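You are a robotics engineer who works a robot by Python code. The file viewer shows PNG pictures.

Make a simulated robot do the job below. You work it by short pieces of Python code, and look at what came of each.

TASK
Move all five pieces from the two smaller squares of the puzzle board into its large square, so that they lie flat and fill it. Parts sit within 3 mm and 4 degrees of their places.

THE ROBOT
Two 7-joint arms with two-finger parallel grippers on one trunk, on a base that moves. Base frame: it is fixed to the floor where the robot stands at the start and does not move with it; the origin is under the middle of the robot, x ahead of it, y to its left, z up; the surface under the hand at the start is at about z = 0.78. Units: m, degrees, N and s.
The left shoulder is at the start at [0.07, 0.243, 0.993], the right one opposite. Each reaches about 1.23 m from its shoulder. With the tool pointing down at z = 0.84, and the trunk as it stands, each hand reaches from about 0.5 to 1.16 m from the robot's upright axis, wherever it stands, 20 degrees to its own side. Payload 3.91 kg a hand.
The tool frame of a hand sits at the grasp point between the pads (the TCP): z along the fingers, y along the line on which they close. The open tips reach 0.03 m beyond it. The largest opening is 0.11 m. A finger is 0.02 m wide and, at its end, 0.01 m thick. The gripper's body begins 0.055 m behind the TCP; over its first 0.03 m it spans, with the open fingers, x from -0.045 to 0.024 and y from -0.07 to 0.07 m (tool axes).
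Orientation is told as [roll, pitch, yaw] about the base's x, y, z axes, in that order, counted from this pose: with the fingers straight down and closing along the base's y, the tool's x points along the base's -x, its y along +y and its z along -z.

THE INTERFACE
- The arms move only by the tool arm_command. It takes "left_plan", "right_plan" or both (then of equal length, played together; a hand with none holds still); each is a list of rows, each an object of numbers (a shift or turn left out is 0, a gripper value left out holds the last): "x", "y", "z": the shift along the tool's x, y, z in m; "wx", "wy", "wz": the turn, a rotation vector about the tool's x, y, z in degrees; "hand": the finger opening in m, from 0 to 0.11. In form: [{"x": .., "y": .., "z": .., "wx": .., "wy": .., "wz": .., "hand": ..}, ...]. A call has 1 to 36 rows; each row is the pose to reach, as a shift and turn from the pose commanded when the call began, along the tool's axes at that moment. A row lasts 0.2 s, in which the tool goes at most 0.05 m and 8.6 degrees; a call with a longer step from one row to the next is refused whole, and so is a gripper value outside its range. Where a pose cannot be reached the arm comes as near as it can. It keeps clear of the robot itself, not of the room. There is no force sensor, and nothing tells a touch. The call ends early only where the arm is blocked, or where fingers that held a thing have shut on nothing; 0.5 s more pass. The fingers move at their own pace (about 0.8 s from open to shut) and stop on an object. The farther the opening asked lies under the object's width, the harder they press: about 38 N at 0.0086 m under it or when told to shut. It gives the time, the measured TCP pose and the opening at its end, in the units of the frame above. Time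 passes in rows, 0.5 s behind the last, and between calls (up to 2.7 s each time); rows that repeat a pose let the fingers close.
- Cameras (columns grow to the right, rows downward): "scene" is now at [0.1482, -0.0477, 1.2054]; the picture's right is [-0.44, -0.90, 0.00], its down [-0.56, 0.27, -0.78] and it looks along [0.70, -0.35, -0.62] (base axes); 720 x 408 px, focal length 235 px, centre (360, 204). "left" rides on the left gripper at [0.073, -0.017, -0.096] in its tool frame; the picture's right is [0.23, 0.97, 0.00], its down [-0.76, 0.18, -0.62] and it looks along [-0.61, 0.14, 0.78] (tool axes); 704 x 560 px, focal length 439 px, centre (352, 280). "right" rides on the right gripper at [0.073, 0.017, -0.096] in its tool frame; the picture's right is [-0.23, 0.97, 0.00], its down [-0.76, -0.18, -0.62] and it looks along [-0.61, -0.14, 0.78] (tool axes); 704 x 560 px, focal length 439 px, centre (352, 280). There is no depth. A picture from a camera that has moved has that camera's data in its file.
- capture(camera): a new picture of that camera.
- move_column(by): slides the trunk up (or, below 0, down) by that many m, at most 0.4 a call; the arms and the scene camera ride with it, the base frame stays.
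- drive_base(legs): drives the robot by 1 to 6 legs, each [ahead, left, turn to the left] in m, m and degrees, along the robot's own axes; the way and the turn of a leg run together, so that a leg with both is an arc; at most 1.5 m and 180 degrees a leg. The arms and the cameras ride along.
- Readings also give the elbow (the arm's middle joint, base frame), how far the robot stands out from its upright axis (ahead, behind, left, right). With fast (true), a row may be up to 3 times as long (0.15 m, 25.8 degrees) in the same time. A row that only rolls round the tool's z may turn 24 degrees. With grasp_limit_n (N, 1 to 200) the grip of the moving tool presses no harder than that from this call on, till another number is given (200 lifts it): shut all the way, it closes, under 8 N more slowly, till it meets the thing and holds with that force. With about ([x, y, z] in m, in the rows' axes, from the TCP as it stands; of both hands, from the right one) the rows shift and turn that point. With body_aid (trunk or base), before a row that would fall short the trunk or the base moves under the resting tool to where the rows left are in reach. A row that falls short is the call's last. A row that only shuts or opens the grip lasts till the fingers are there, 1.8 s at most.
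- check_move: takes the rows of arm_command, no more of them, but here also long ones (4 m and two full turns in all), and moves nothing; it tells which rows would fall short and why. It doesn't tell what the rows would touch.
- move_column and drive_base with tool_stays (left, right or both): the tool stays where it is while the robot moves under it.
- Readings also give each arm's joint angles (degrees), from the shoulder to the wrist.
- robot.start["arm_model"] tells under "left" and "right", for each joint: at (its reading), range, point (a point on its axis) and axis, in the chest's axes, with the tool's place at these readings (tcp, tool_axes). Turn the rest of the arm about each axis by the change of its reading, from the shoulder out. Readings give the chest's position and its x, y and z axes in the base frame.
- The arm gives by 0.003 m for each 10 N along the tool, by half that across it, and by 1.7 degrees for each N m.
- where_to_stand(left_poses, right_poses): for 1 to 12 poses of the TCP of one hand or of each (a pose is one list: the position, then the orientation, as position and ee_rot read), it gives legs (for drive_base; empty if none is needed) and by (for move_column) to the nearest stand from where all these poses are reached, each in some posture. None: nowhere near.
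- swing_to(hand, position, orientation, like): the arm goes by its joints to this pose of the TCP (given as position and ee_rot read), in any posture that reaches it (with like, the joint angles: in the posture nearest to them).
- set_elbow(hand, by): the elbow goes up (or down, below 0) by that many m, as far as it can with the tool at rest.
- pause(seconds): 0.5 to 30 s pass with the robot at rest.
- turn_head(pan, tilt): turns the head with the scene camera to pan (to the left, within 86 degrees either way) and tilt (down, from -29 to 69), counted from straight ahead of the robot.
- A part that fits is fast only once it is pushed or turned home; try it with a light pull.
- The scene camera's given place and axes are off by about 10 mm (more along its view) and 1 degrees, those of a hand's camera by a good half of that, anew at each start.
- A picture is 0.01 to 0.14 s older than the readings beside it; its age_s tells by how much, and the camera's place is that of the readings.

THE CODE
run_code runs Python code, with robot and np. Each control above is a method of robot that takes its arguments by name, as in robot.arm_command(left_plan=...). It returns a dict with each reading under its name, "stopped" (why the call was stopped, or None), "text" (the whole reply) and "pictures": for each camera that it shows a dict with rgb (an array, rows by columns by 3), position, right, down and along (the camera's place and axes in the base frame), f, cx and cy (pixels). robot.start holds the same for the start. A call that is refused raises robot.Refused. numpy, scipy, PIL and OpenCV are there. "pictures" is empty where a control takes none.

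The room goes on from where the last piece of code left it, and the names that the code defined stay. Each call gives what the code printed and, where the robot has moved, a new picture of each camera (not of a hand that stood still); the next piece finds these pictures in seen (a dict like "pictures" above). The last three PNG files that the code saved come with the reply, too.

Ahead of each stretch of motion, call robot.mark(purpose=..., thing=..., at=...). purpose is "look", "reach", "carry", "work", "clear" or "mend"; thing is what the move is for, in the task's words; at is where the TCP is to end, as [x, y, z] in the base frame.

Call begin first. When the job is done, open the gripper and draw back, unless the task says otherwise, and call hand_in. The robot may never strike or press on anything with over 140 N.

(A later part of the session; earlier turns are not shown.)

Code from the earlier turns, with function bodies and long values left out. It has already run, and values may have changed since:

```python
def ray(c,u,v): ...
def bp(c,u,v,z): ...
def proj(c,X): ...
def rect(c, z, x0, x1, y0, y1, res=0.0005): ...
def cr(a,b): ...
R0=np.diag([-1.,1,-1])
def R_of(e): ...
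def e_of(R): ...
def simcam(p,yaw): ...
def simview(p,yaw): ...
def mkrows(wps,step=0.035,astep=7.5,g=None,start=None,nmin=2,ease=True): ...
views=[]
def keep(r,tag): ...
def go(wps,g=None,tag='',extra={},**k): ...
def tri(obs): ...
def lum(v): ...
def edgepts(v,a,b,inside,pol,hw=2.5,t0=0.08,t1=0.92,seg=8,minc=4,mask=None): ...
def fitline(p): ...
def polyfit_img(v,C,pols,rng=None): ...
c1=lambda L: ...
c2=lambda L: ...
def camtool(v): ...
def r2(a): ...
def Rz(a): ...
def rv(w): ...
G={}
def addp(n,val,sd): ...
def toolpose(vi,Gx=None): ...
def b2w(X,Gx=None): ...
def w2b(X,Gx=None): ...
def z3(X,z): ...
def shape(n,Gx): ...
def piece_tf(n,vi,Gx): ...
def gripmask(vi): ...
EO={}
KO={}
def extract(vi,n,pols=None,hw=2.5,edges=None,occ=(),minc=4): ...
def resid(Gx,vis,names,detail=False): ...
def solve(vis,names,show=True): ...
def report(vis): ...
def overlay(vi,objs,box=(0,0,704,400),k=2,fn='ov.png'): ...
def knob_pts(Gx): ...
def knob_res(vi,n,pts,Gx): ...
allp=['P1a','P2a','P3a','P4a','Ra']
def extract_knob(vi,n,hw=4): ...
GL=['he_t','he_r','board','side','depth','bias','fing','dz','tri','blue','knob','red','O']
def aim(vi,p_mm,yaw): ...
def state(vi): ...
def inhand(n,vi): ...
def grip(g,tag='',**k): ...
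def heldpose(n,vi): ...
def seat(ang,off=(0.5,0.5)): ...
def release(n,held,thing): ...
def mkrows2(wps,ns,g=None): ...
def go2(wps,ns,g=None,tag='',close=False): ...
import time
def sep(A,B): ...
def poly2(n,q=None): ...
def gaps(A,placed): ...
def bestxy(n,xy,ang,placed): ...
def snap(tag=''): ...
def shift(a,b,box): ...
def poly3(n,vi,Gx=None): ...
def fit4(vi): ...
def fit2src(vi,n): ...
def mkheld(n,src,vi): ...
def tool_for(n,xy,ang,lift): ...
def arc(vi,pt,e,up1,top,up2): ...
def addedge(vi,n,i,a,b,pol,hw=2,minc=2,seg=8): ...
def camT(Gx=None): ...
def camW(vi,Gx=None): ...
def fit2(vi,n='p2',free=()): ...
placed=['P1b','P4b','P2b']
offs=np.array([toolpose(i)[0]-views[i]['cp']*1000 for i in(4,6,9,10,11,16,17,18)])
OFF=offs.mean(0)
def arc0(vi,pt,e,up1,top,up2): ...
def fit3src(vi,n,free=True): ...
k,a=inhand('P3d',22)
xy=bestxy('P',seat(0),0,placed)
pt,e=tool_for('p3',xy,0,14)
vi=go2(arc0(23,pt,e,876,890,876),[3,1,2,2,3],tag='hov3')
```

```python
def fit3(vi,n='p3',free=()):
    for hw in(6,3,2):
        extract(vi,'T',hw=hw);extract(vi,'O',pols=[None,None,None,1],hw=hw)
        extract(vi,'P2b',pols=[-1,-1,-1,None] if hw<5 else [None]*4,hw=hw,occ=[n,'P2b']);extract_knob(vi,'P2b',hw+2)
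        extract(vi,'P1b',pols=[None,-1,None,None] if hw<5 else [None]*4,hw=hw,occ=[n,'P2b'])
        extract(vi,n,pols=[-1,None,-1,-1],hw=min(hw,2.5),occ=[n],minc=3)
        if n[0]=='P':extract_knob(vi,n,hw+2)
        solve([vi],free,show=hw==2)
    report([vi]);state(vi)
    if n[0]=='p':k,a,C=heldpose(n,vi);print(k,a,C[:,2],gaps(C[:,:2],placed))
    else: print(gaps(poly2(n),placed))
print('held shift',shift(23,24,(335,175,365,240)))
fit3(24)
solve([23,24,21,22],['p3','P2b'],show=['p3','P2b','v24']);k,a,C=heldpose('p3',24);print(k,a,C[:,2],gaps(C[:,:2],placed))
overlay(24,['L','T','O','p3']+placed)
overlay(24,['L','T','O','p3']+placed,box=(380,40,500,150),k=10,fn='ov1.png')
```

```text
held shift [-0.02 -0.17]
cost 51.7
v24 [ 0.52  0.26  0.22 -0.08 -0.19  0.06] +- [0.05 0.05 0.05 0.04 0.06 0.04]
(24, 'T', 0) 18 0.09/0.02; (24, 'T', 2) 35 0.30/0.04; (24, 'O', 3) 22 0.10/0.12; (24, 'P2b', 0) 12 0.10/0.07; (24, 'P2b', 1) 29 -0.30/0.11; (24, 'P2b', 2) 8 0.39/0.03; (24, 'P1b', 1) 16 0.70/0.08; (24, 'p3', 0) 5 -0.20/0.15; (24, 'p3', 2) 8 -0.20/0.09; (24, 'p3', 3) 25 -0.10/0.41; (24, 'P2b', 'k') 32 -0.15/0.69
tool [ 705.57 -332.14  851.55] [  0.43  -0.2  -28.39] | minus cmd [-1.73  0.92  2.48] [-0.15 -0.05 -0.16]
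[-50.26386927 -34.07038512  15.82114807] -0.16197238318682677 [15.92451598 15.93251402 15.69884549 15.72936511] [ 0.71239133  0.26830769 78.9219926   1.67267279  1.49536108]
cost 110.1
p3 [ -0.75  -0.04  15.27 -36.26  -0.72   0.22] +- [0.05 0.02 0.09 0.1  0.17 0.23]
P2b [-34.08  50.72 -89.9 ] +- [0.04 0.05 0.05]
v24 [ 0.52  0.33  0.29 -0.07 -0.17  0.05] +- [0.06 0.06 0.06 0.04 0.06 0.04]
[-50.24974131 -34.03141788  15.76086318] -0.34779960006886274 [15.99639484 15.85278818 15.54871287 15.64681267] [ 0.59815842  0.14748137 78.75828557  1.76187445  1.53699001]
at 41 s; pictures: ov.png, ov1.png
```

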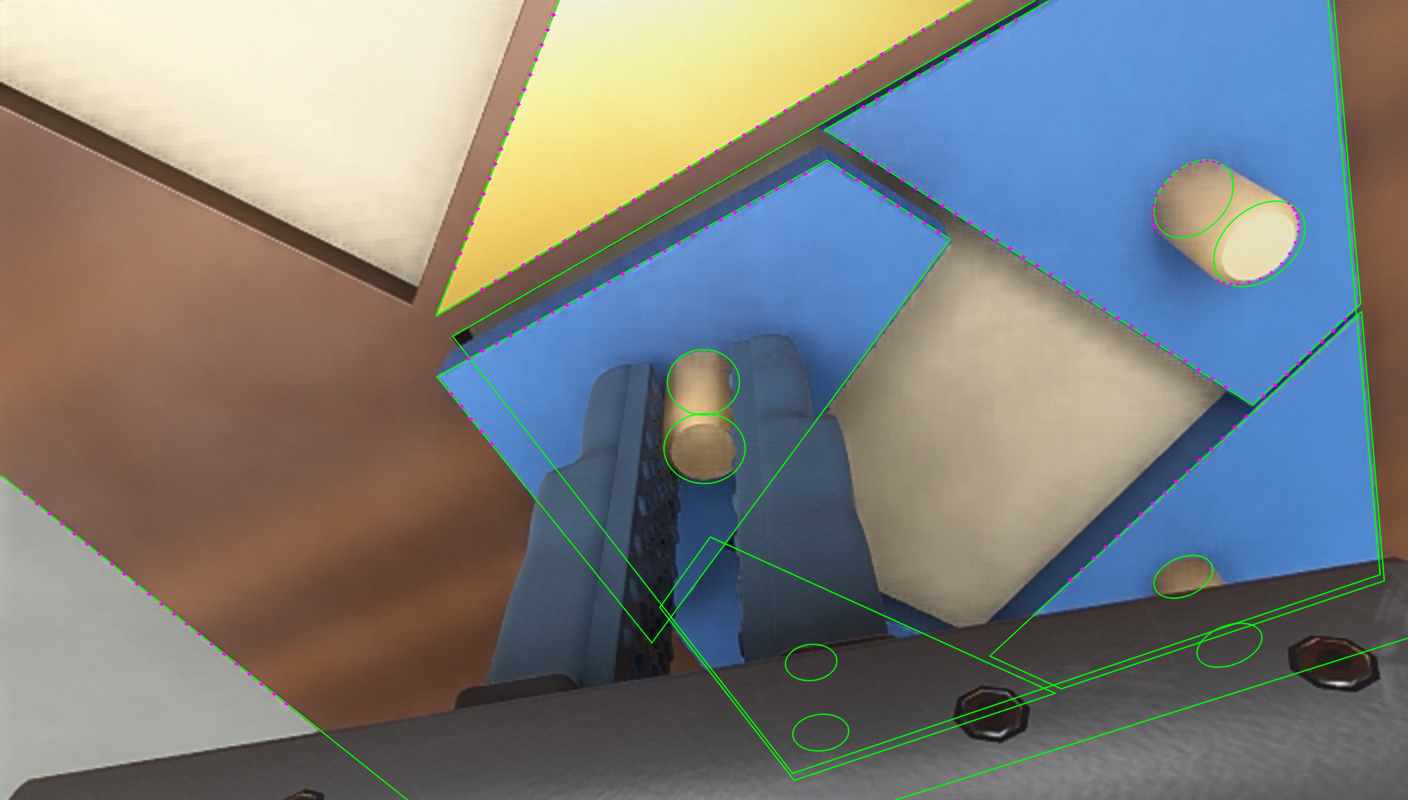

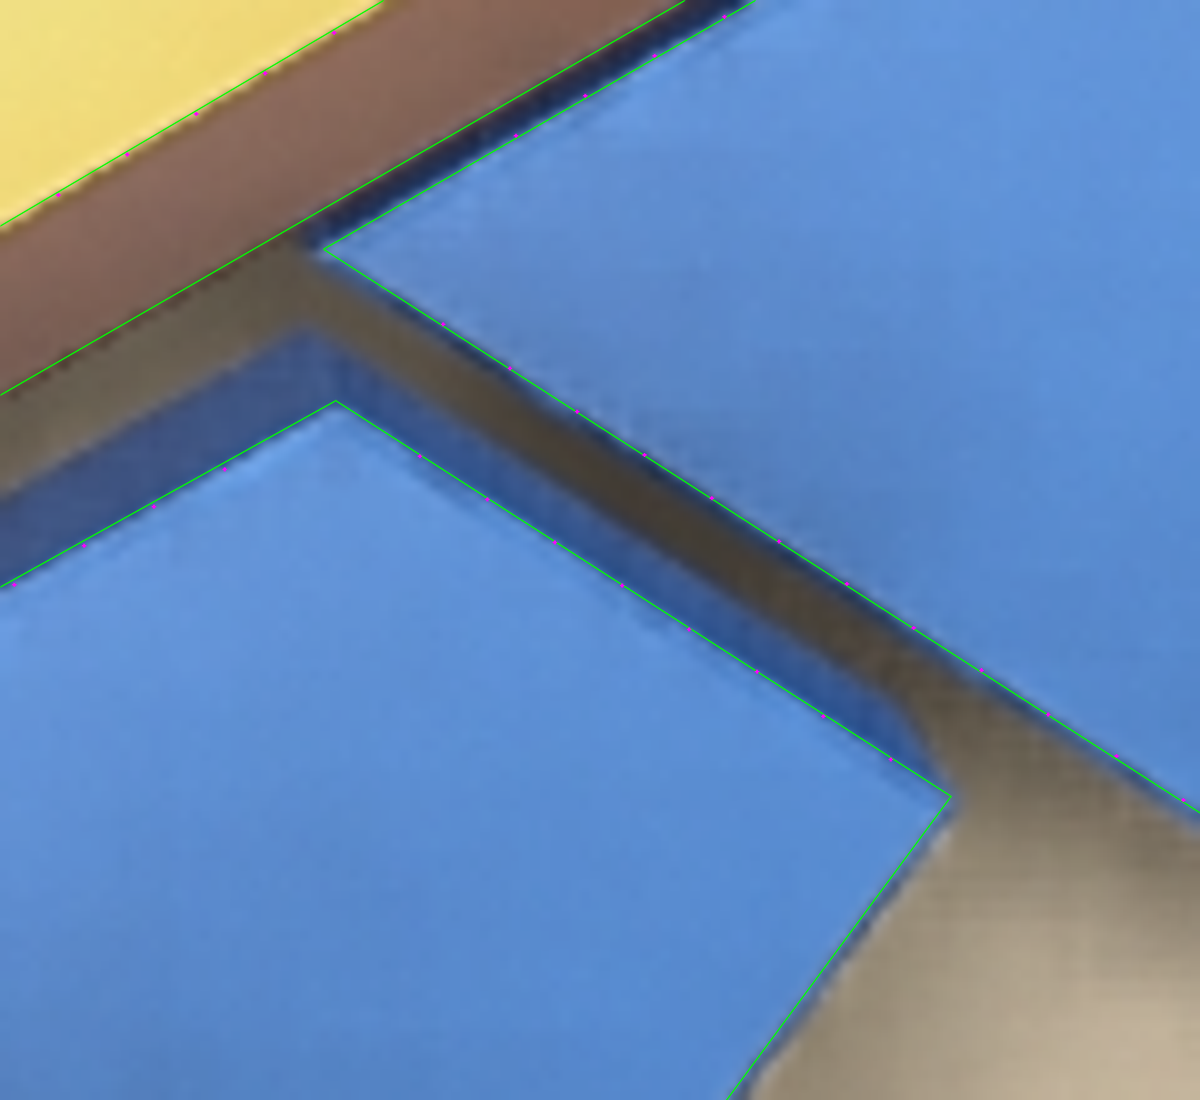

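```python
xy=bestxy('P',seat(0),0,placed)
vi=go2([aim(24,*tool_for('p3',xy,-0.08,11.3))],[2],tag='low3');fit3(vi)
```

```text
best [-50.07 -33.46] [ 1.02  1.02 78.4   1.02  1.15]
2 rows; stopped: None | t 42.2 [0.7069, -0.3315, 0.8509] [0.9, 0.1, -27.9] 0.0118 [-43.9, 130.7, 36.1, 113.4, 111.4, -64.9, 73.7]
view 25
cost 44.4
v25 [-0.26 -0.42 -0.79 -0.04 -0.2  -0.01] +- [0.05 0.06 0.05 0.04 0.06 0.04]
(25, 'T', 0) 18 0.10/0.06; (25, 'T', 2) 35 0.20/0.05; (25, 'O', 3) 21 0.09/0.10; (25, 'P2b', 0) 13 0.10/0.07; (25, 'P2b', 1) 20 -0.31/0.07; (25, 'P2b', 2) 8 0.38/0.03; (25, 'P1b', 1) 15 0.71/0.07; (25, 'p3', 0) 6 -0.15/0.11; (25, 'p3', 2) 8 -0.10/0.04; (25, 'p3', 3) 25 -0.10/0.27; (25, 'P2b', 'k') 32 -0.10/0.71
tool [ 706.25 -331.37  850.  ] [  0.98  -0.07 -27.88] | minus cmd [-1.25  1.32  2.99] [0.11 0.12 0.08]
[-49.72705837 -32.84224178  14.14183529] 0.16620768068827668 [13.96967032 13.87949058 14.37713205 14.33986325] [ 1.27564891  1.56956459 77.67558277  0.23134564  0.80474545]
at 42 s; pictures: scene
```

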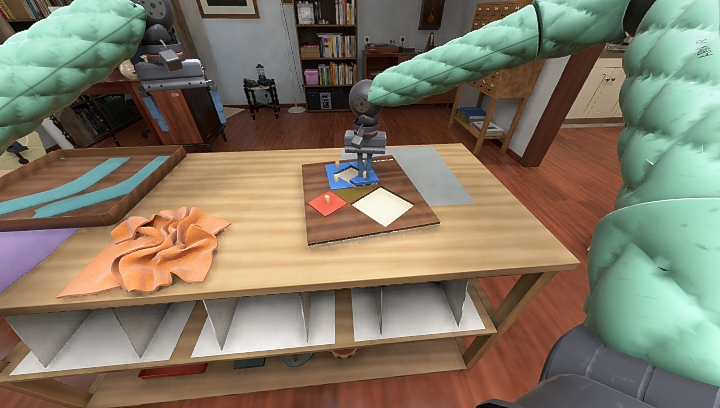

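```python
def tf3(xy,lift):
    p,e=tool_for('p3',xy,0,lift);return p,e
vi=go2([aim(25,*tf3(xy,10.7)),aim(25,*tf3(xy+[0.05,0.1],5.5))],[1,2],tag='in3');fit3(vi)
print('held shift',shift(25,vi,(335,175,365,240)),shift(25,vi,(225,175,250,200)))
```

```text
3 rows; stopped: None | t 43.0 [0.7062, -0.3312, 0.843] [1.1, -0.3, -28.0] 0.0118 [-44.2, 130.8, 35.7, 113.8, 110.5, -64.1, 74.3]
view 26
cost 47.9
v26 [-0.26 -0.51  0.67 -0.07 -0.09  0.03] +- [0.04 0.05 0.05 0.04 0.05 0.04]
(26, 'T', 0) 19 -0.00/0.05; (26, 'T', 2) 37 0.20/0.00; (26, 'O', 3) 19 -0.00/0.17; (26, 'P2b', 0) 15 0.20/0.09; (26, 'P2b', 1) 20 -0.21/0.05; (26, 'P2b', 2) 8 0.49/0.03; (26, 'P1b', 1) 14 0.60/0.08; (26, 'p3', 0) 6 -0.20/0.19; (26, 'p3', 2) 8 -0.15/0.08; (26, 'p3', 3) 25 -0.10/0.40; (26, 'P2b', 'k') 32 -0.10/0.79
tool [ 705.78 -331.64  843.82] [  0.99  -0.41 -28.  ] | minus cmd [-1.3   1.31  3.06] [ 0.38 -0.08  0.12]
[-49.91090789 -33.25625778   7.96130444] 0.04132098287593706 [7.71380298 8.03993306 8.11220464 7.97819714] [ 1.16428188  1.20572222 78.12876951  0.7342628   1.0667885 ]
held shift [0.03 0.27] [-0.25 -0.99]
at 43 s; pictures: scene, right
```

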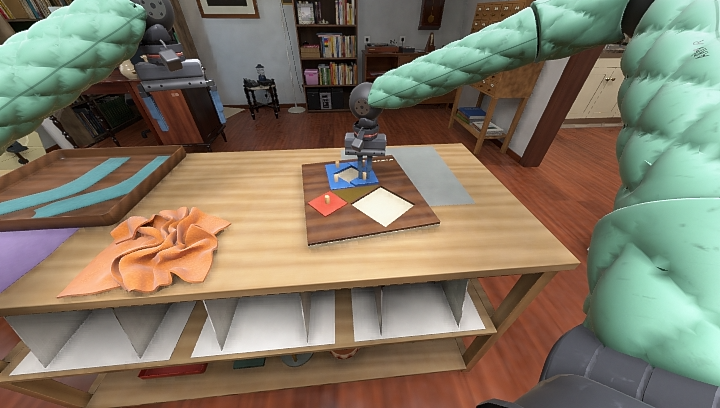

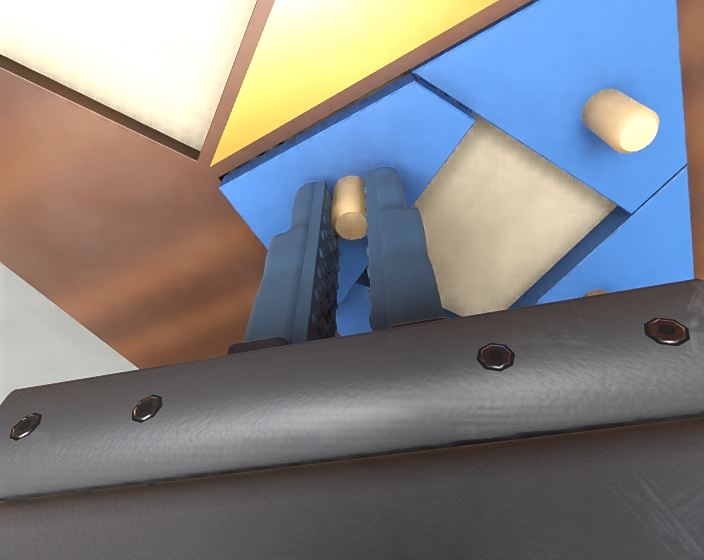

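```python
vi=go2([aim(26,*tf3(seat(0,(0.5,0.5)),-0.1))],[2],tag='down3');fit3(vi)
```

```text
2 rows; stopped: None | t 43.8 [0.706, -0.3308, 0.8383] [0.3, -0.3, -27.9] 0.0118 [-44.5, 131.1, 35.5, 113.8, 110.2, -63.9, 74.5]
view 27
cost 51.3
v27 [-0.75 -0.34 -0.12 -0.03 -0.18 -0.03] +- [0.04 0.05 0.05 0.03 0.05 0.04]
(27, 'T', 0) 20 -0.00/0.06; (27, 'T', 2) 40 0.20/0.02; (27, 'O', 3) 17 0.10/0.10; (27, 'P2b', 0) 16 0.10/0.08; (27, 'P2b', 1) 22 -0.20/0.09; (27, 'P2b', 2) 9 0.40/0.00; (27, 'P1b', 1) 11 0.69/0.05; (27, 'p3', 0) 6 -0.25/0.21; (27, 'p3', 2) 8 -0.00/0.08; (27, 'p3', 3) 25 -0.10/0.41; (27, 'P2b', 'k') 32 -0.10/0.77
tool [ 705.46 -331.48  838.09] [  0.45  -0.49 -27.95] | minus cmd [-0.99  1.93  2.99] [ 0.11 -0.35  0.22]
[-50.29686478 -33.51503887   2.22361008] 0.09655860710463143 [2.37746936 2.62678519 1.94397224 1.94750332] [ 0.74713415  0.92504032 78.55867316  1.14173469  1.0872127 ]
at 44 s; pictures: scene, right
```

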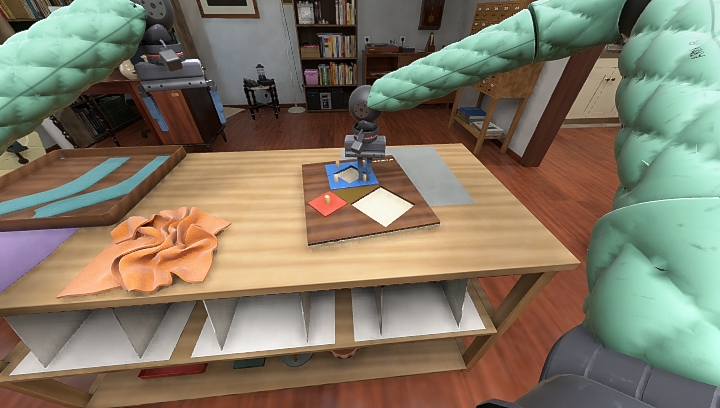

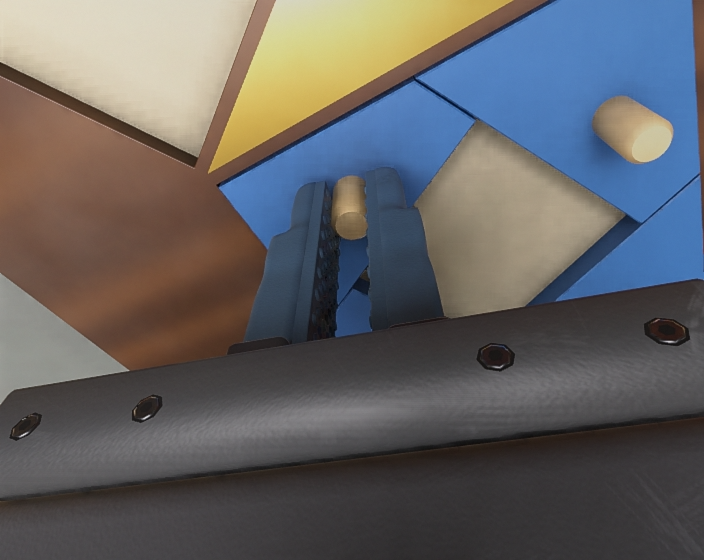

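```python
release('P3b','p3','fourth blue piece');vi=len(views)-1;toolpose(vi);fit3(vi,'P3b',['P3b'])
placed=['P1b','P4b','P2b','P3b']
k=piece_tf('Ra',vi,G)([0,0,35.0]);print(k)
robot.mark(purpose='reach',thing='red square piece, in the small square',at=(k/1000).tolist())
vi=go2(arc0(vi,k,-28,864,880,864),[2,1,3,2,3],tag='atR')
addp('Rd',G['Ra'],[2,2,2])
def fitRsrc(vi,n):
    for hw in(5,3,2):
        extract(vi,'T',hw=hw,minc=3)
        for m in('P2b','P3b'):extract(vi,m,pols=[-1,None,None,None] if m=='P2b' else [None,None,None,-1],hw=min(hw,3))
        if n:
            extract(vi,n,pols=[-1]*4,hw=hw,occ=[n])
            if n[0]=='R':extract_knob(vi,n,hw+2)
        solve([vi],[n] if n and n!='Ra' else [],show=hw==2 and bool(n))
    if n:report([vi]);state(vi)
fitRsrc(vi,'Ra');k,a=inhand('Ra',vi);print(k,a)
overlay(vi,['L','T','Ra']+placed)
```

```text
stopped: None | t 44.6 [0.7052, -0.3311, 0.8372] [0.6, -0.2, -28.0] 0.0318
view 28
cost 45.1
P3b [-50.48 -33.64  -0.14] +- [0.04 0.05 0.09]
v28 [-0.3  -0.63 -0.24 -0.14 -0.15  0.03] +- [0.04 0.05 0.05 0.03 0.05 0.04]
(28, 'T', 0) 20 -0.01/0.05; (28, 'T', 2) 39 0.20/0.04; (28, 'O', 3) 17 -0.01/0.11; (28, 'P2b', 0) 17 0.10/0.10; (28, 'P2b', 1) 22 -0.20/0.05; (28, 'P2b', 2) 8 0.38/0.00; (28, 'P1b', 1) 11 0.71/0.07; (28, 'P3b', 0) 3 -0.02/0.14; (28, 'P3b', 2) 8 0.09/0.05; (28, 'P3b', 3) 25 0.01/0.09; (28, 'P2b', 'k') 32 -0.10/0.85; (28, 'P3b', 'k') 32 -0.11/0.41
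tool [ 705.37 -332.13  836.99] [  0.47  -0.43 -27.97] | minus cmd [-1.09  1.28  1.9 ] [ 0.14 -0.29  0.2 ]
[ 0.50941676  0.716397   78.89655075  1.61196078  1.08867931]
[ 649.63119971 -190.91100631  836.99754924]
11 rows; stopped: None | t 47.2 [0.6487, -0.1902, 0.8363] [0.2, 0.3, -27.9] 0.0318 [-48.1, 139.7, 43.5, 121.7, 109.9, -61.2, 91.4]
view 29
cost 14.6
v29 [ 0.12 -0.18  0.64  0.06 -0.04  0.07] +- [0.06 0.05 0.08 0.06 0.08 0.03]
(29, 'T', 0) 14 0.11/0.04; (29, 'T', 1) 6 -0.03/0.11; (29, 'Ra', 0) 7 -0.08/0.22; (29, 'Ra', 1) 6 -0.11/0.08; (29, 'Ra', 2) 28 0.09/0.11; (29, 'Ra', 3) 26 -0.10/0.12; (29, 'Ra', 'k') 32 -0.19/0.85
tool [ 648.92 -190.24  837.04] [  0.3    0.24 -27.89] | minus cmd [-2.13  2.05  3.1 ] [0.3  0.24 0.11]
[  1.09297397  -0.44405077 -35.04075104] 46.793185421523134
at 47 s; pictures: scene, right, ov.png
```

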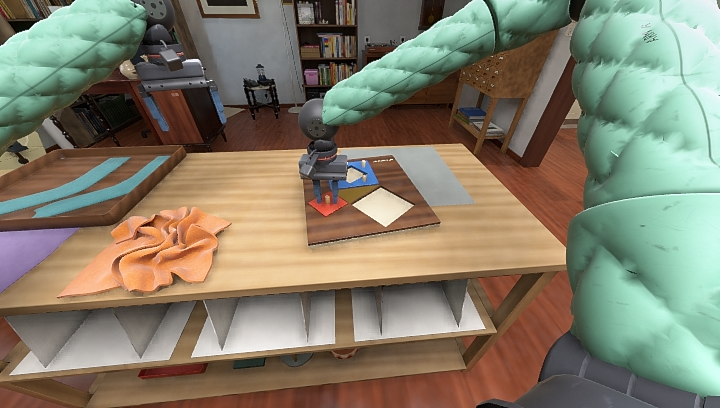

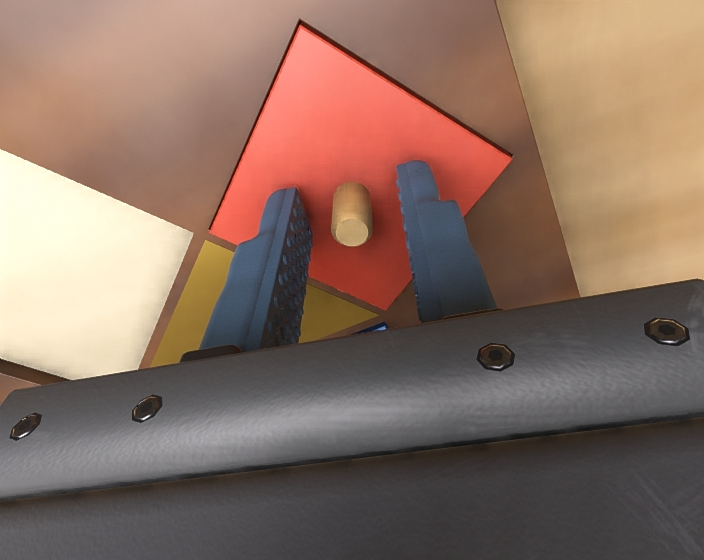

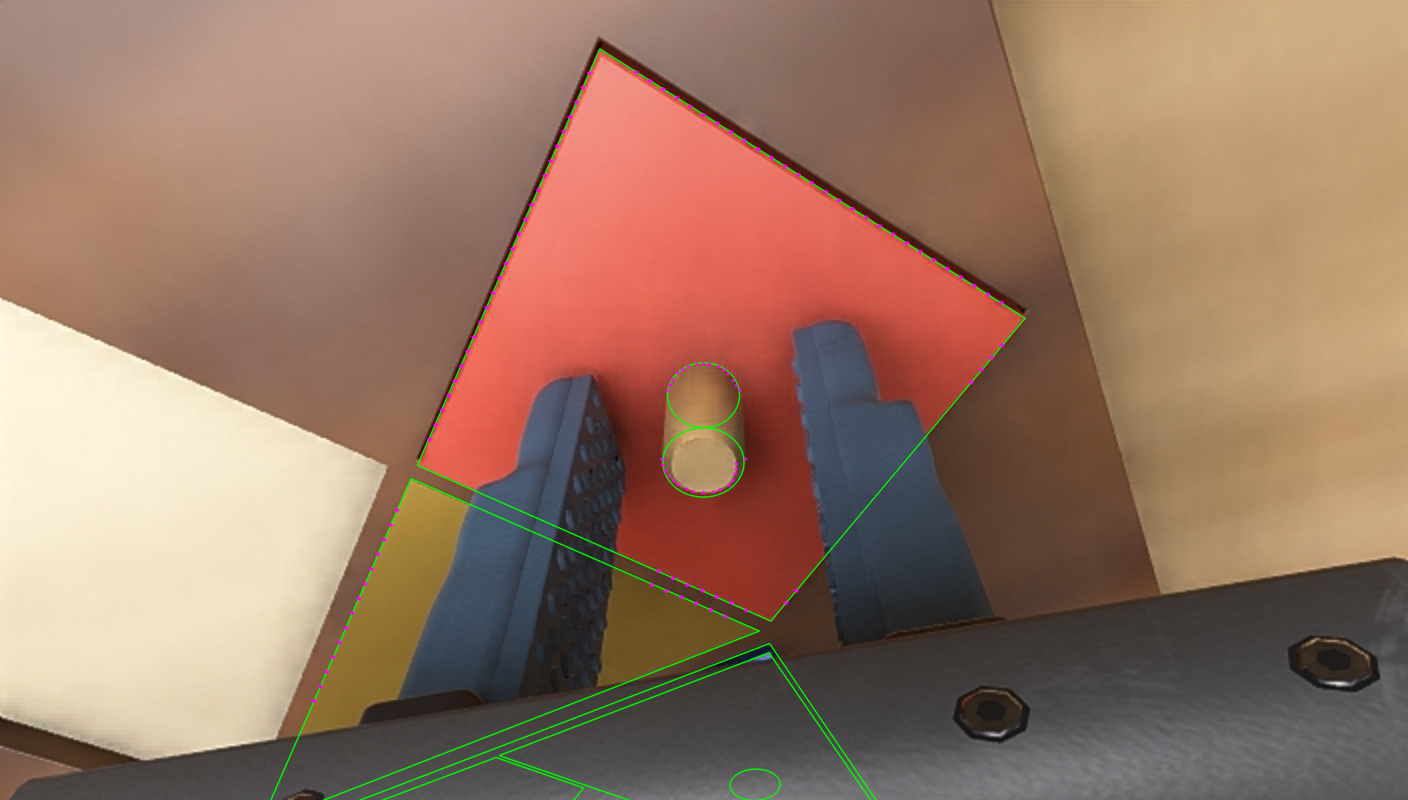

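```python
r=grip(0.0,'gripR');vi=len(views)-1;toolpose(vi)
assert 0.009<r['right_finger_gap']<0.014
fitRsrc(vi,'Ra');mkheld('r','Ra',vi)
for k_ in [k for k in EO if k[:2]==(vi,'Ra')]:EO.pop(k_)
KO.pop((vi,'Ra'),None);fitRsrc(vi,'r');print(heldpose('r',vi));vg=vi
RA=31.6;xy=bestxy('R',np.zeros(2),RA,placed)
pt,e=tool_for('r',xy,RA,13.5);print(pt,e)
robot.mark(purpose='carry',thing='red square piece to the middle of the large square',at=(tool_for('r',xy,RA,0)[0]/1000).tolist())
vi=go2(arc0(vg,pt,e,876,890,876),[4,1,4,2,3],tag='hovR')
```

```text
stopped: None | t 48.7 [0.6488, -0.1899, 0.8364] [0.0, 0.1, -27.9] 0.0117
view 30
cost 28.2
v30 [-0.2  -0.74  0.21  0.16 -0.07  0.  ] +- [0.07 0.05 0.08 0.07 0.09 0.03]
(30, 'T', 0) 14 0.10/0.05; (30, 'T', 1) 4 -1.07/0.07; (30, 'Ra', 0) 4 -0.24/0.11; (30, 'Ra', 1) 10 -0.11/0.15; (30, 'Ra', 2) 29 0.01/0.20; (30, 'Ra', 3) 26 -0.21/0.21
tool [ 649.14 -190.62  837.2 ] [  0.22   0.09 -27.91] | minus cmd [-1.91  1.67  3.26] [0.22 0.09 0.09]
cost 1.4
r [  0.67  -0.1   46.99 -35.36  -0.13  -0.09] +- [0.04 0.04 0.06 0.09 0.09 0.22]
v30 [-0.26 -0.13  0.04 -0.    0.   -0.01] +- [0.16 0.31 0.4  0.1  0.1  0.08]
(30, 'T', 0) 14 -0.00/0.04; (30, 'T', 1) 4 0.00/0.07; (30, 'r', 0) 4 -0.04/0.08; (30, 'r', 1) 10 -0.01/0.11; (30, 'r', 2) 29 -0.01/0.00; (30, 'r', 3) 26 -0.01/0.04
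tool [ 649.08 -190.01  837.03] [  0.04   0.07 -27.92] | minus cmd [-1.97  2.28  3.09] [0.04 0.07 0.08]
(array([-135.61531928,   91.39994727,    2.0694738 ]), np.float64(31.84278352174255), array([[-148.07880301,   38.08248652,    2.15269731],
       [ -82.29779364,   78.93647456,    2.0862481 ],
       [-123.15183555,  144.71740802,    1.98625028],
       [-188.93284492,  103.86341999,    2.0526995 ]]))
best [0.14 0.09] [20.89 20.94  0.66  1.28  0.95  0.66]
[ 761.275705   -309.13377665  850.85893617] [  0.13010049   0.09313639 -28.15950012]
14 rows; stopped: None | t 51.9 [0.7615, -0.31, 0.8513] [0.1, 0.2, -27.9] 0.0117 [-50.1, 134.5, 41.9, 106.0, 112.5, -67.3, 72.3]
view 31
at 52 s; pictures: scene, right
```

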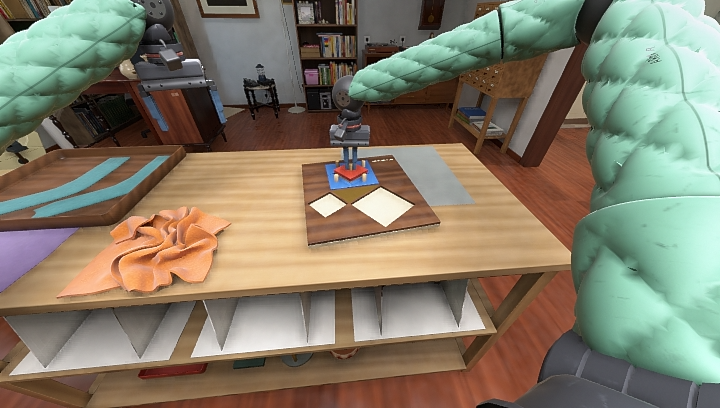

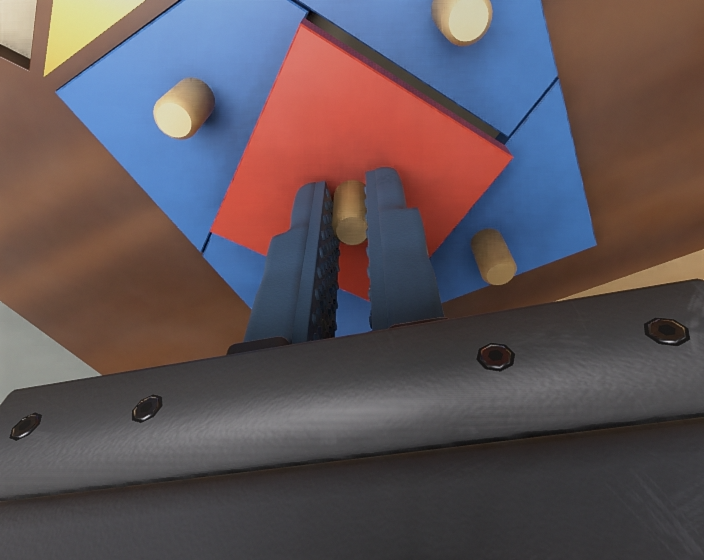

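```python
def extract_c(vi,n,F,edges,hw=2.5,occ=()):
    v=views[vi];Y=lum(v);v['Y']=F(v['rgb'].astype(float))
    try: extract(vi,n,pols=[-1]*4,edges=edges,hw=hw,occ=occ)
    finally: v['Y']=Y
def fitR(vi,n='r',free=(),show=True):
    for hw in(6,3,2):
        extract(vi,'T',hw=hw);extract(vi,'O',pols=[None,None,1,1],hw=hw)
        for m in('P1b','P2b','P3b'):extract_knob(vi,m,hw+2)
        if hw<5:
            extract(vi,'P3b',pols=[-1,None,None,-1],hw=hw,occ=[n,'P3b'],minc=3)
            extract(vi,'P2b',pols=[None,-1,-1,-1],hw=hw,occ=['P2b'],minc=3)
            extract(vi,'P1b',pols=[-1,-1,None,-1],hw=hw,occ=[n,'P1b'],minc=3)
            extract(vi,'P4b',pols=[None,None,-1,-1],hw=hw,occ=[n],minc=3)
        extract_c(vi,n,lambda I:I[...,0],[0,1,2,3],occ=[n])
        solve([vi],free,show=hw==2 and show)
    if show:report([vi])
    state(vi)
    if n[0]=='r':k,a,C=heldpose(n,vi);print(k,a,C[:,2],gaps(C[:,:2],placed))
    else: print(gaps(poly2(n),placed))
print('held shift',shift(30,31,(335,180,365,245)))
fitR(31)
GV=[i for i in range(1,32) if i not in(12,25,26,13,19)];OB=allp+['p1','P1b','p4','P4b','P2c','P3c','p2','P2b','P3d','p3','P3b','r']
t=time.time();solve(GV,GL+OB,show=['side','dz','blue','red','P1b','P2b','P3b','P4b','r','v31']);print(time.time()-t)
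report([31]);k,a,C=heldpose('r',31);print(k,a,C[:,2],gaps(C[:,:2],placed))
for a in(31.2,31.4,31.6,31.8):print(a,end=' ');bestxy('R',np.zeros(2),a,placed)
overlay(31,['L','T','O','r']+placed)
```

```text
held shift [ 0.06 -0.28]
cost 117.8
v31 [-0.47 -0.11  0.29  0.   -0.11  0.1 ] +- [0.04 0.03 0.03 0.02 0.03 0.02]
(31, 'T', 0) 6 0.04/0.05; (31, 'T', 2) 11 0.10/0.05; (31, 'O', 2) 10 -0.30/0.05; (31, 'O', 3) 12 -0.11/0.03; (31, 'P3b', 0) 24 -0.11/0.11; (31, 'P3b', 3) 17 -0.01/0.07; (31, 'P2b', 1) 28 -1.10/0.11; (31, 'P2b', 2) 9 0.41/0.06; (31, 'P2b', 3) 7 -0.80/0.58; (31, 'P1b', 0) 19 0.19/0.43; (31, 'P1b', 1) 9 0.98/0.05; (31, 'P1b', 3) 10 0.40/0.08; (31, 'P4b', 2) 2 1.09/0.10; (31, 'P4b', 3) 4 0.49/0.09; (31, 'r', 0) 4 0.35/0.12; (31, 'r', 1) 10 0.20/0.19; (31, 'r', 2) 29 -0.10/0.03; (31, 'r', 3) 26 0.20/0.13; (31, 'P1b', 'k') 32 -0.10/0.31; (31, 'P2b', 'k') 18 0.31/0.20; (31, 'P3b', 'k') 32 0.08/0.32
tool [ 760.82 -310.51  851.19] [  0.14   0.13 -27.83] | minus cmd [-1.88 -0.    3.38] [0.01 0.03 0.33]
[-0.01871476 -1.34636981 16.22028803] 31.930988509713096 [16.20949548 16.18873908 16.23108058 16.25183699] [20.93770431 19.61004285  1.334975   -0.06964264  2.0192644  -0.44241623]
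cost 501.7
side [148.59] +- [0.14]
dz [2.44] +- [0.05]
blue [-23.26 -39.86  49.55  -3.41  45.87 -23.25  33.61] +- [0.04 0.04 0.06 0.04 0.05 0.04 0.05]
red [77.47] +- [0.09]
P1b [ 50.29  33.9  179.88] +- [0.08 0.07 0.05]
P4b [ 34.36 -50.79  89.83] +- [0.09 0.07 0.07]
P2b [-34.01  50.77 -89.95] +- [0.06 0.07 0.05]
P3b [-50.32 -33.57  -0.14] +- [0.07 0.07 0.07]
r [  0.61  -0.13  47.05 -35.27  -0.05  -0.13] +- [0.17 0.08 0.07 0.21 0.07 0.21]
v31 [-0.15 -0.14  0.2   0.    0.07  0.03] +- [0.12 0.13 0.11 0.03 0.04 0.03]
50.50966811180115
(31, 'T', 0) 6 0.02/0.04; (31, 'T', 2) 11 -0.03/0.07; (31, 'O', 2) 10 -0.23/0.05; (31, 'O', 3) 12 -0.09/0.05; (31, 'P3b', 0) 24 -0.14/0.09; (31, 'P3b', 3) 17 -0.02/0.04; (31, 'P2b', 1) 28 -0.40/0.07; (31, 'P2b', 2) 9 -0.01/0.05; (31, 'P2b', 3) 7 -1.38/0.58; (31, 'P1b', 0) 19 0.21/0.45; (31, 'P1b', 1) 9 0.10/0.03; (31, 'P1b', 3) 10 0.61/0.09; (31, 'P4b', 2) 2 0.06/0.08; (31, 'P4b', 3) 4 0.23/0.09; (31, 'r', 0) 4 0.19/0.12; (31, 'r', 1) 10 0.09/0.19; (31, 'r', 2) 29 -0.06/0.04; (31, 'r', 3) 26 0.12/0.10; (31, 'P1b', 'k') 32 -0.12/0.49; (31, 'P2b', 'k') 18 0.43/0.30; (31, 'P3b', 'k') 32 0.12/0.26
[ 0.13574705 -1.39558424 16.16896143] 31.90764872343277 [16.16344232 16.02318404 16.17448054 16.31473882] [20.80377243 19.54374992  1.06260822 -0.17958276  2.27936577 -0.34637301]
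31.2 best [0.07 0.03] [21.03 21.07  0.33  1.09  0.76  0.33]
31.4 best [0.07 0.03] [20.99 21.02  0.46  1.22  0.9   0.46]
31.6 best [0.07 0.04] [20.93 20.96  0.56  1.28  1.02  0.56]
31.8 best [ 0.13 -0.04] [20.84 20.92  0.43  1.04  1.2   0.43]
at 52 s; pictures: ov.png
```

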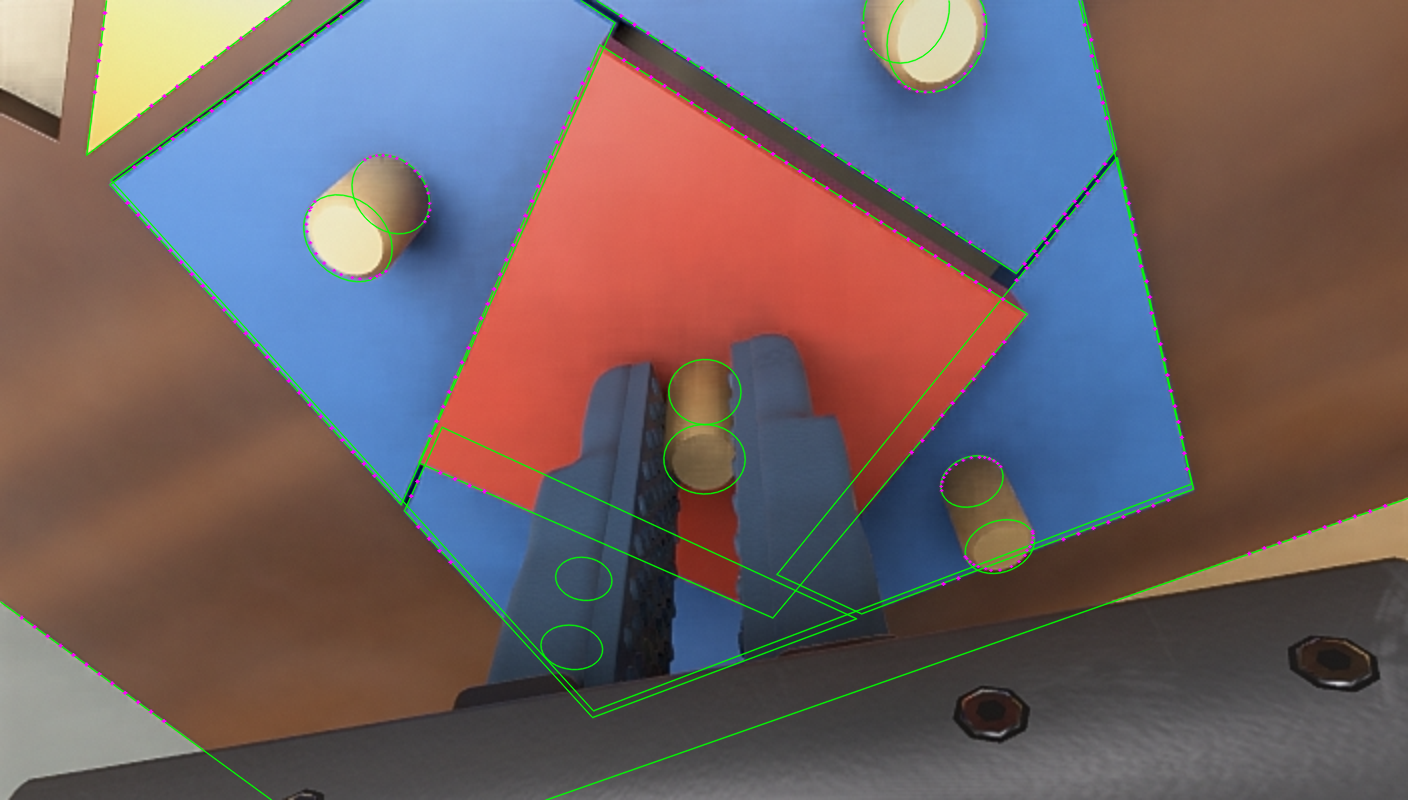

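```python
RA=31.62;u=np.array([np.cos(np.radians(RA)),np.sin(np.radians(RA))]);w_=np.array([-u[1],u[0]])
c0=np.array([0.07,0.04])-0.12*w_
def tfR(su,lift,tilt,sw=0):
    q=G['r'];xy=c0+su*u+sw*w_
    Rh=Rz(G['board'][3]+RA)@rv([0,-tilt,0])@(rv([q[4],q[5],0])@Rz(q[2])).T
    k=b2w([xy[0],xy[1],G['dz'][0]+lift]);return k-Rh@[q[0],q[1],q[3]],e_of(Rh@R0)
print((rv([0,-2.5,0])@[-38.7,0,0]).round(2),tfR(1.2,13,2.5),toolpose(31)[0])
vi=go2([aim(31,*tfR(1.2,12.8,2.5)),aim(31,*tfR(1.0,10.0,2.5))],[2,2],tag='dipR');fitR(vi)
```

```text
[-38.66   0.    -1.69] (array([ 761.03206735, -309.30785063,  850.3160499 ]), array([  1.88419452,  -1.57378721, -28.21706306])) [ 761.14159452 -310.54584012  851.09553819]
4 rows; stopped: None | t 52.9 [0.7618, -0.308, 0.8482] [2.0, -1.7, -28.3] 0.0117 [-50.4, 133.6, 42.4, 107.2, 110.1, -65.2, 74.2]
view 32
cost 89.4
v32 [-0.71  0.39  0.22  0.03  0.18 -0.02] +- [0.03 0.03 0.03 0.02 0.03 0.02]
(32, 'T', 0) 7 0.00/0.05; (32, 'T', 2) 13 0.09/0.06; (32, 'O', 2) 16 -0.28/0.02; (32, 'O', 3) 9 -0.09/0.06; (32, 'P3b', 0) 25 -0.00/0.09; (32, 'P3b', 3) 19 0.01/0.11; (32, 'P2b', 1) 30 -0.71/0.19; (32, 'P2b', 2) 9 -0.30/0.07; (32, 'P2b', 3) 7 -1.39/0.61; (32, 'P1b', 0) 19 0.21/0.34; (32, 'P1b', 1) 8 -0.21/0.05; (32, 'P1b', 3) 8 0.61/0.03; (32, 'P4b', 2) 4 0.20/0.07; (32, 'P4b', 3) 6 0.20/0.05; (32, 'r', 0) 5 0.30/0.07; (32, 'r', 1) 10 -0.00/0.20; (32, 'r', 2) 29 -0.00/0.08; (32, 'r', 3) 26 -0.00/0.07; (32, 'P1b', 'k') 32 -0.10/0.59; (32, 'P2b', 'k') 20 0.35/0.29; (32, 'P3b', 'k') 32 0.10/0.33
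tool [ 761.39 -307.89  848.29] [  1.92  -1.51 -28.38] | minus cmd [-1.    1.45  4.26] [-0.05  0.25  0.1 ]
[ 1.15886027  2.05548217 13.41087911] 31.456743089929915 [11.68705848 15.03726902 15.13469974 11.7844892 ] [19.90888365 19.00317005 -1.45271795  2.41383099 -0.21024044  2.53237641]
at 53 s; pictures: scene
```

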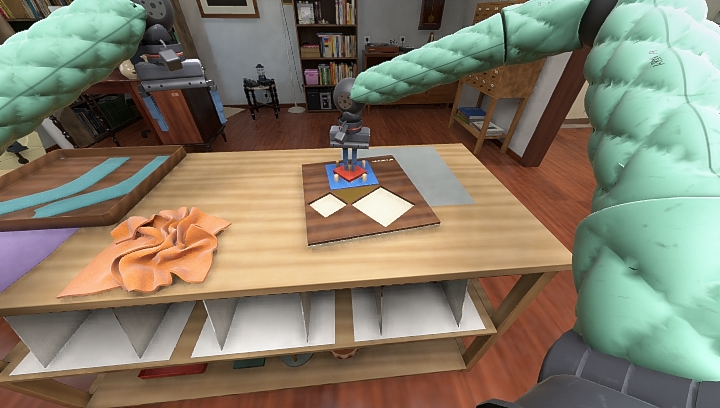

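```python
overlay(32,['r']+placed,box=(190,0,560,320),k=4,fn='ov1.png')
OF2=np.array([-1.15,1.3,3.5])
def aim2(p,e): return (p-OF2)/1000,e-np.array([0,0.15,0.12])
vi=go2([aim2(*tfR(-0.7,9.8,2.5))],[2],tag='slideR');fitR(vi)
overlay(vi,['r']+placed,box=(190,0,560,320),k=4)
```

```text
2 rows; stopped: None | t 53.8 [0.76, -0.3094, 0.8468] [2.0, -1.7, -28.4] 0.0117 [-50.3, 133.4, 42.2, 107.5, 109.9, -65.0, 74.3]
view 33
cost 95.8
v33 [-0.21  0.63 -0.49  0.05  0.18 -0.04] +- [0.03 0.03 0.03 0.02 0.03 0.02]
(33, 'T', 0) 7 -0.00/0.07; (33, 'T', 2) 14 0.05/0.08; (33, 'O', 2) 11 -0.19/0.05; (33, 'O', 3) 8 -0.08/0.05; (33, 'P3b', 0) 25 -0.00/0.09; (33, 'P3b', 3) 20 -0.05/0.05; (33, 'P2b', 1) 31 -0.91/0.17; (33, 'P2b', 2) 9 -0.39/0.11; (33, 'P2b', 3) 8 -0.60/0.63; (33, 'P1b', 0) 19 0.08/0.42; (33, 'P1b', 1) 8 -0.32/0.04; (33, 'P1b', 3) 9 0.60/0.09; (33, 'P4b', 2) 4 0.25/0.05; (33, 'P4b', 3) 5 0.20/0.05; (33, 'r', 0) 5 0.30/0.09; (33, 'r', 1) 10 -0.10/0.17; (33, 'r', 2) 29 -0.00/0.16; (33, 'r', 3) 26 -0.10/0.16; (33, 'P1b', 'k') 32 -0.15/0.64; (33, 'P2b', 'k') 21 0.21/0.35; (33, 'P3b', 'k') 32 0.05/0.44
tool [ 759.42 -309.    845.73] [  1.93  -1.48 -28.42] | minus cmd [-0.96  2.22  2.11] [ 0.04  0.24 -0.09]
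[-0.52986042  0.5421347  10.84508393] 31.409941530924236 [ 9.11230629 12.45086434 12.57786157  9.23930352] [20.5476527  20.52720274  0.74728247  1.97580259  0.15652457  0.27015586]
at 54 s; pictures: scene, ov1.png, ov.png
```

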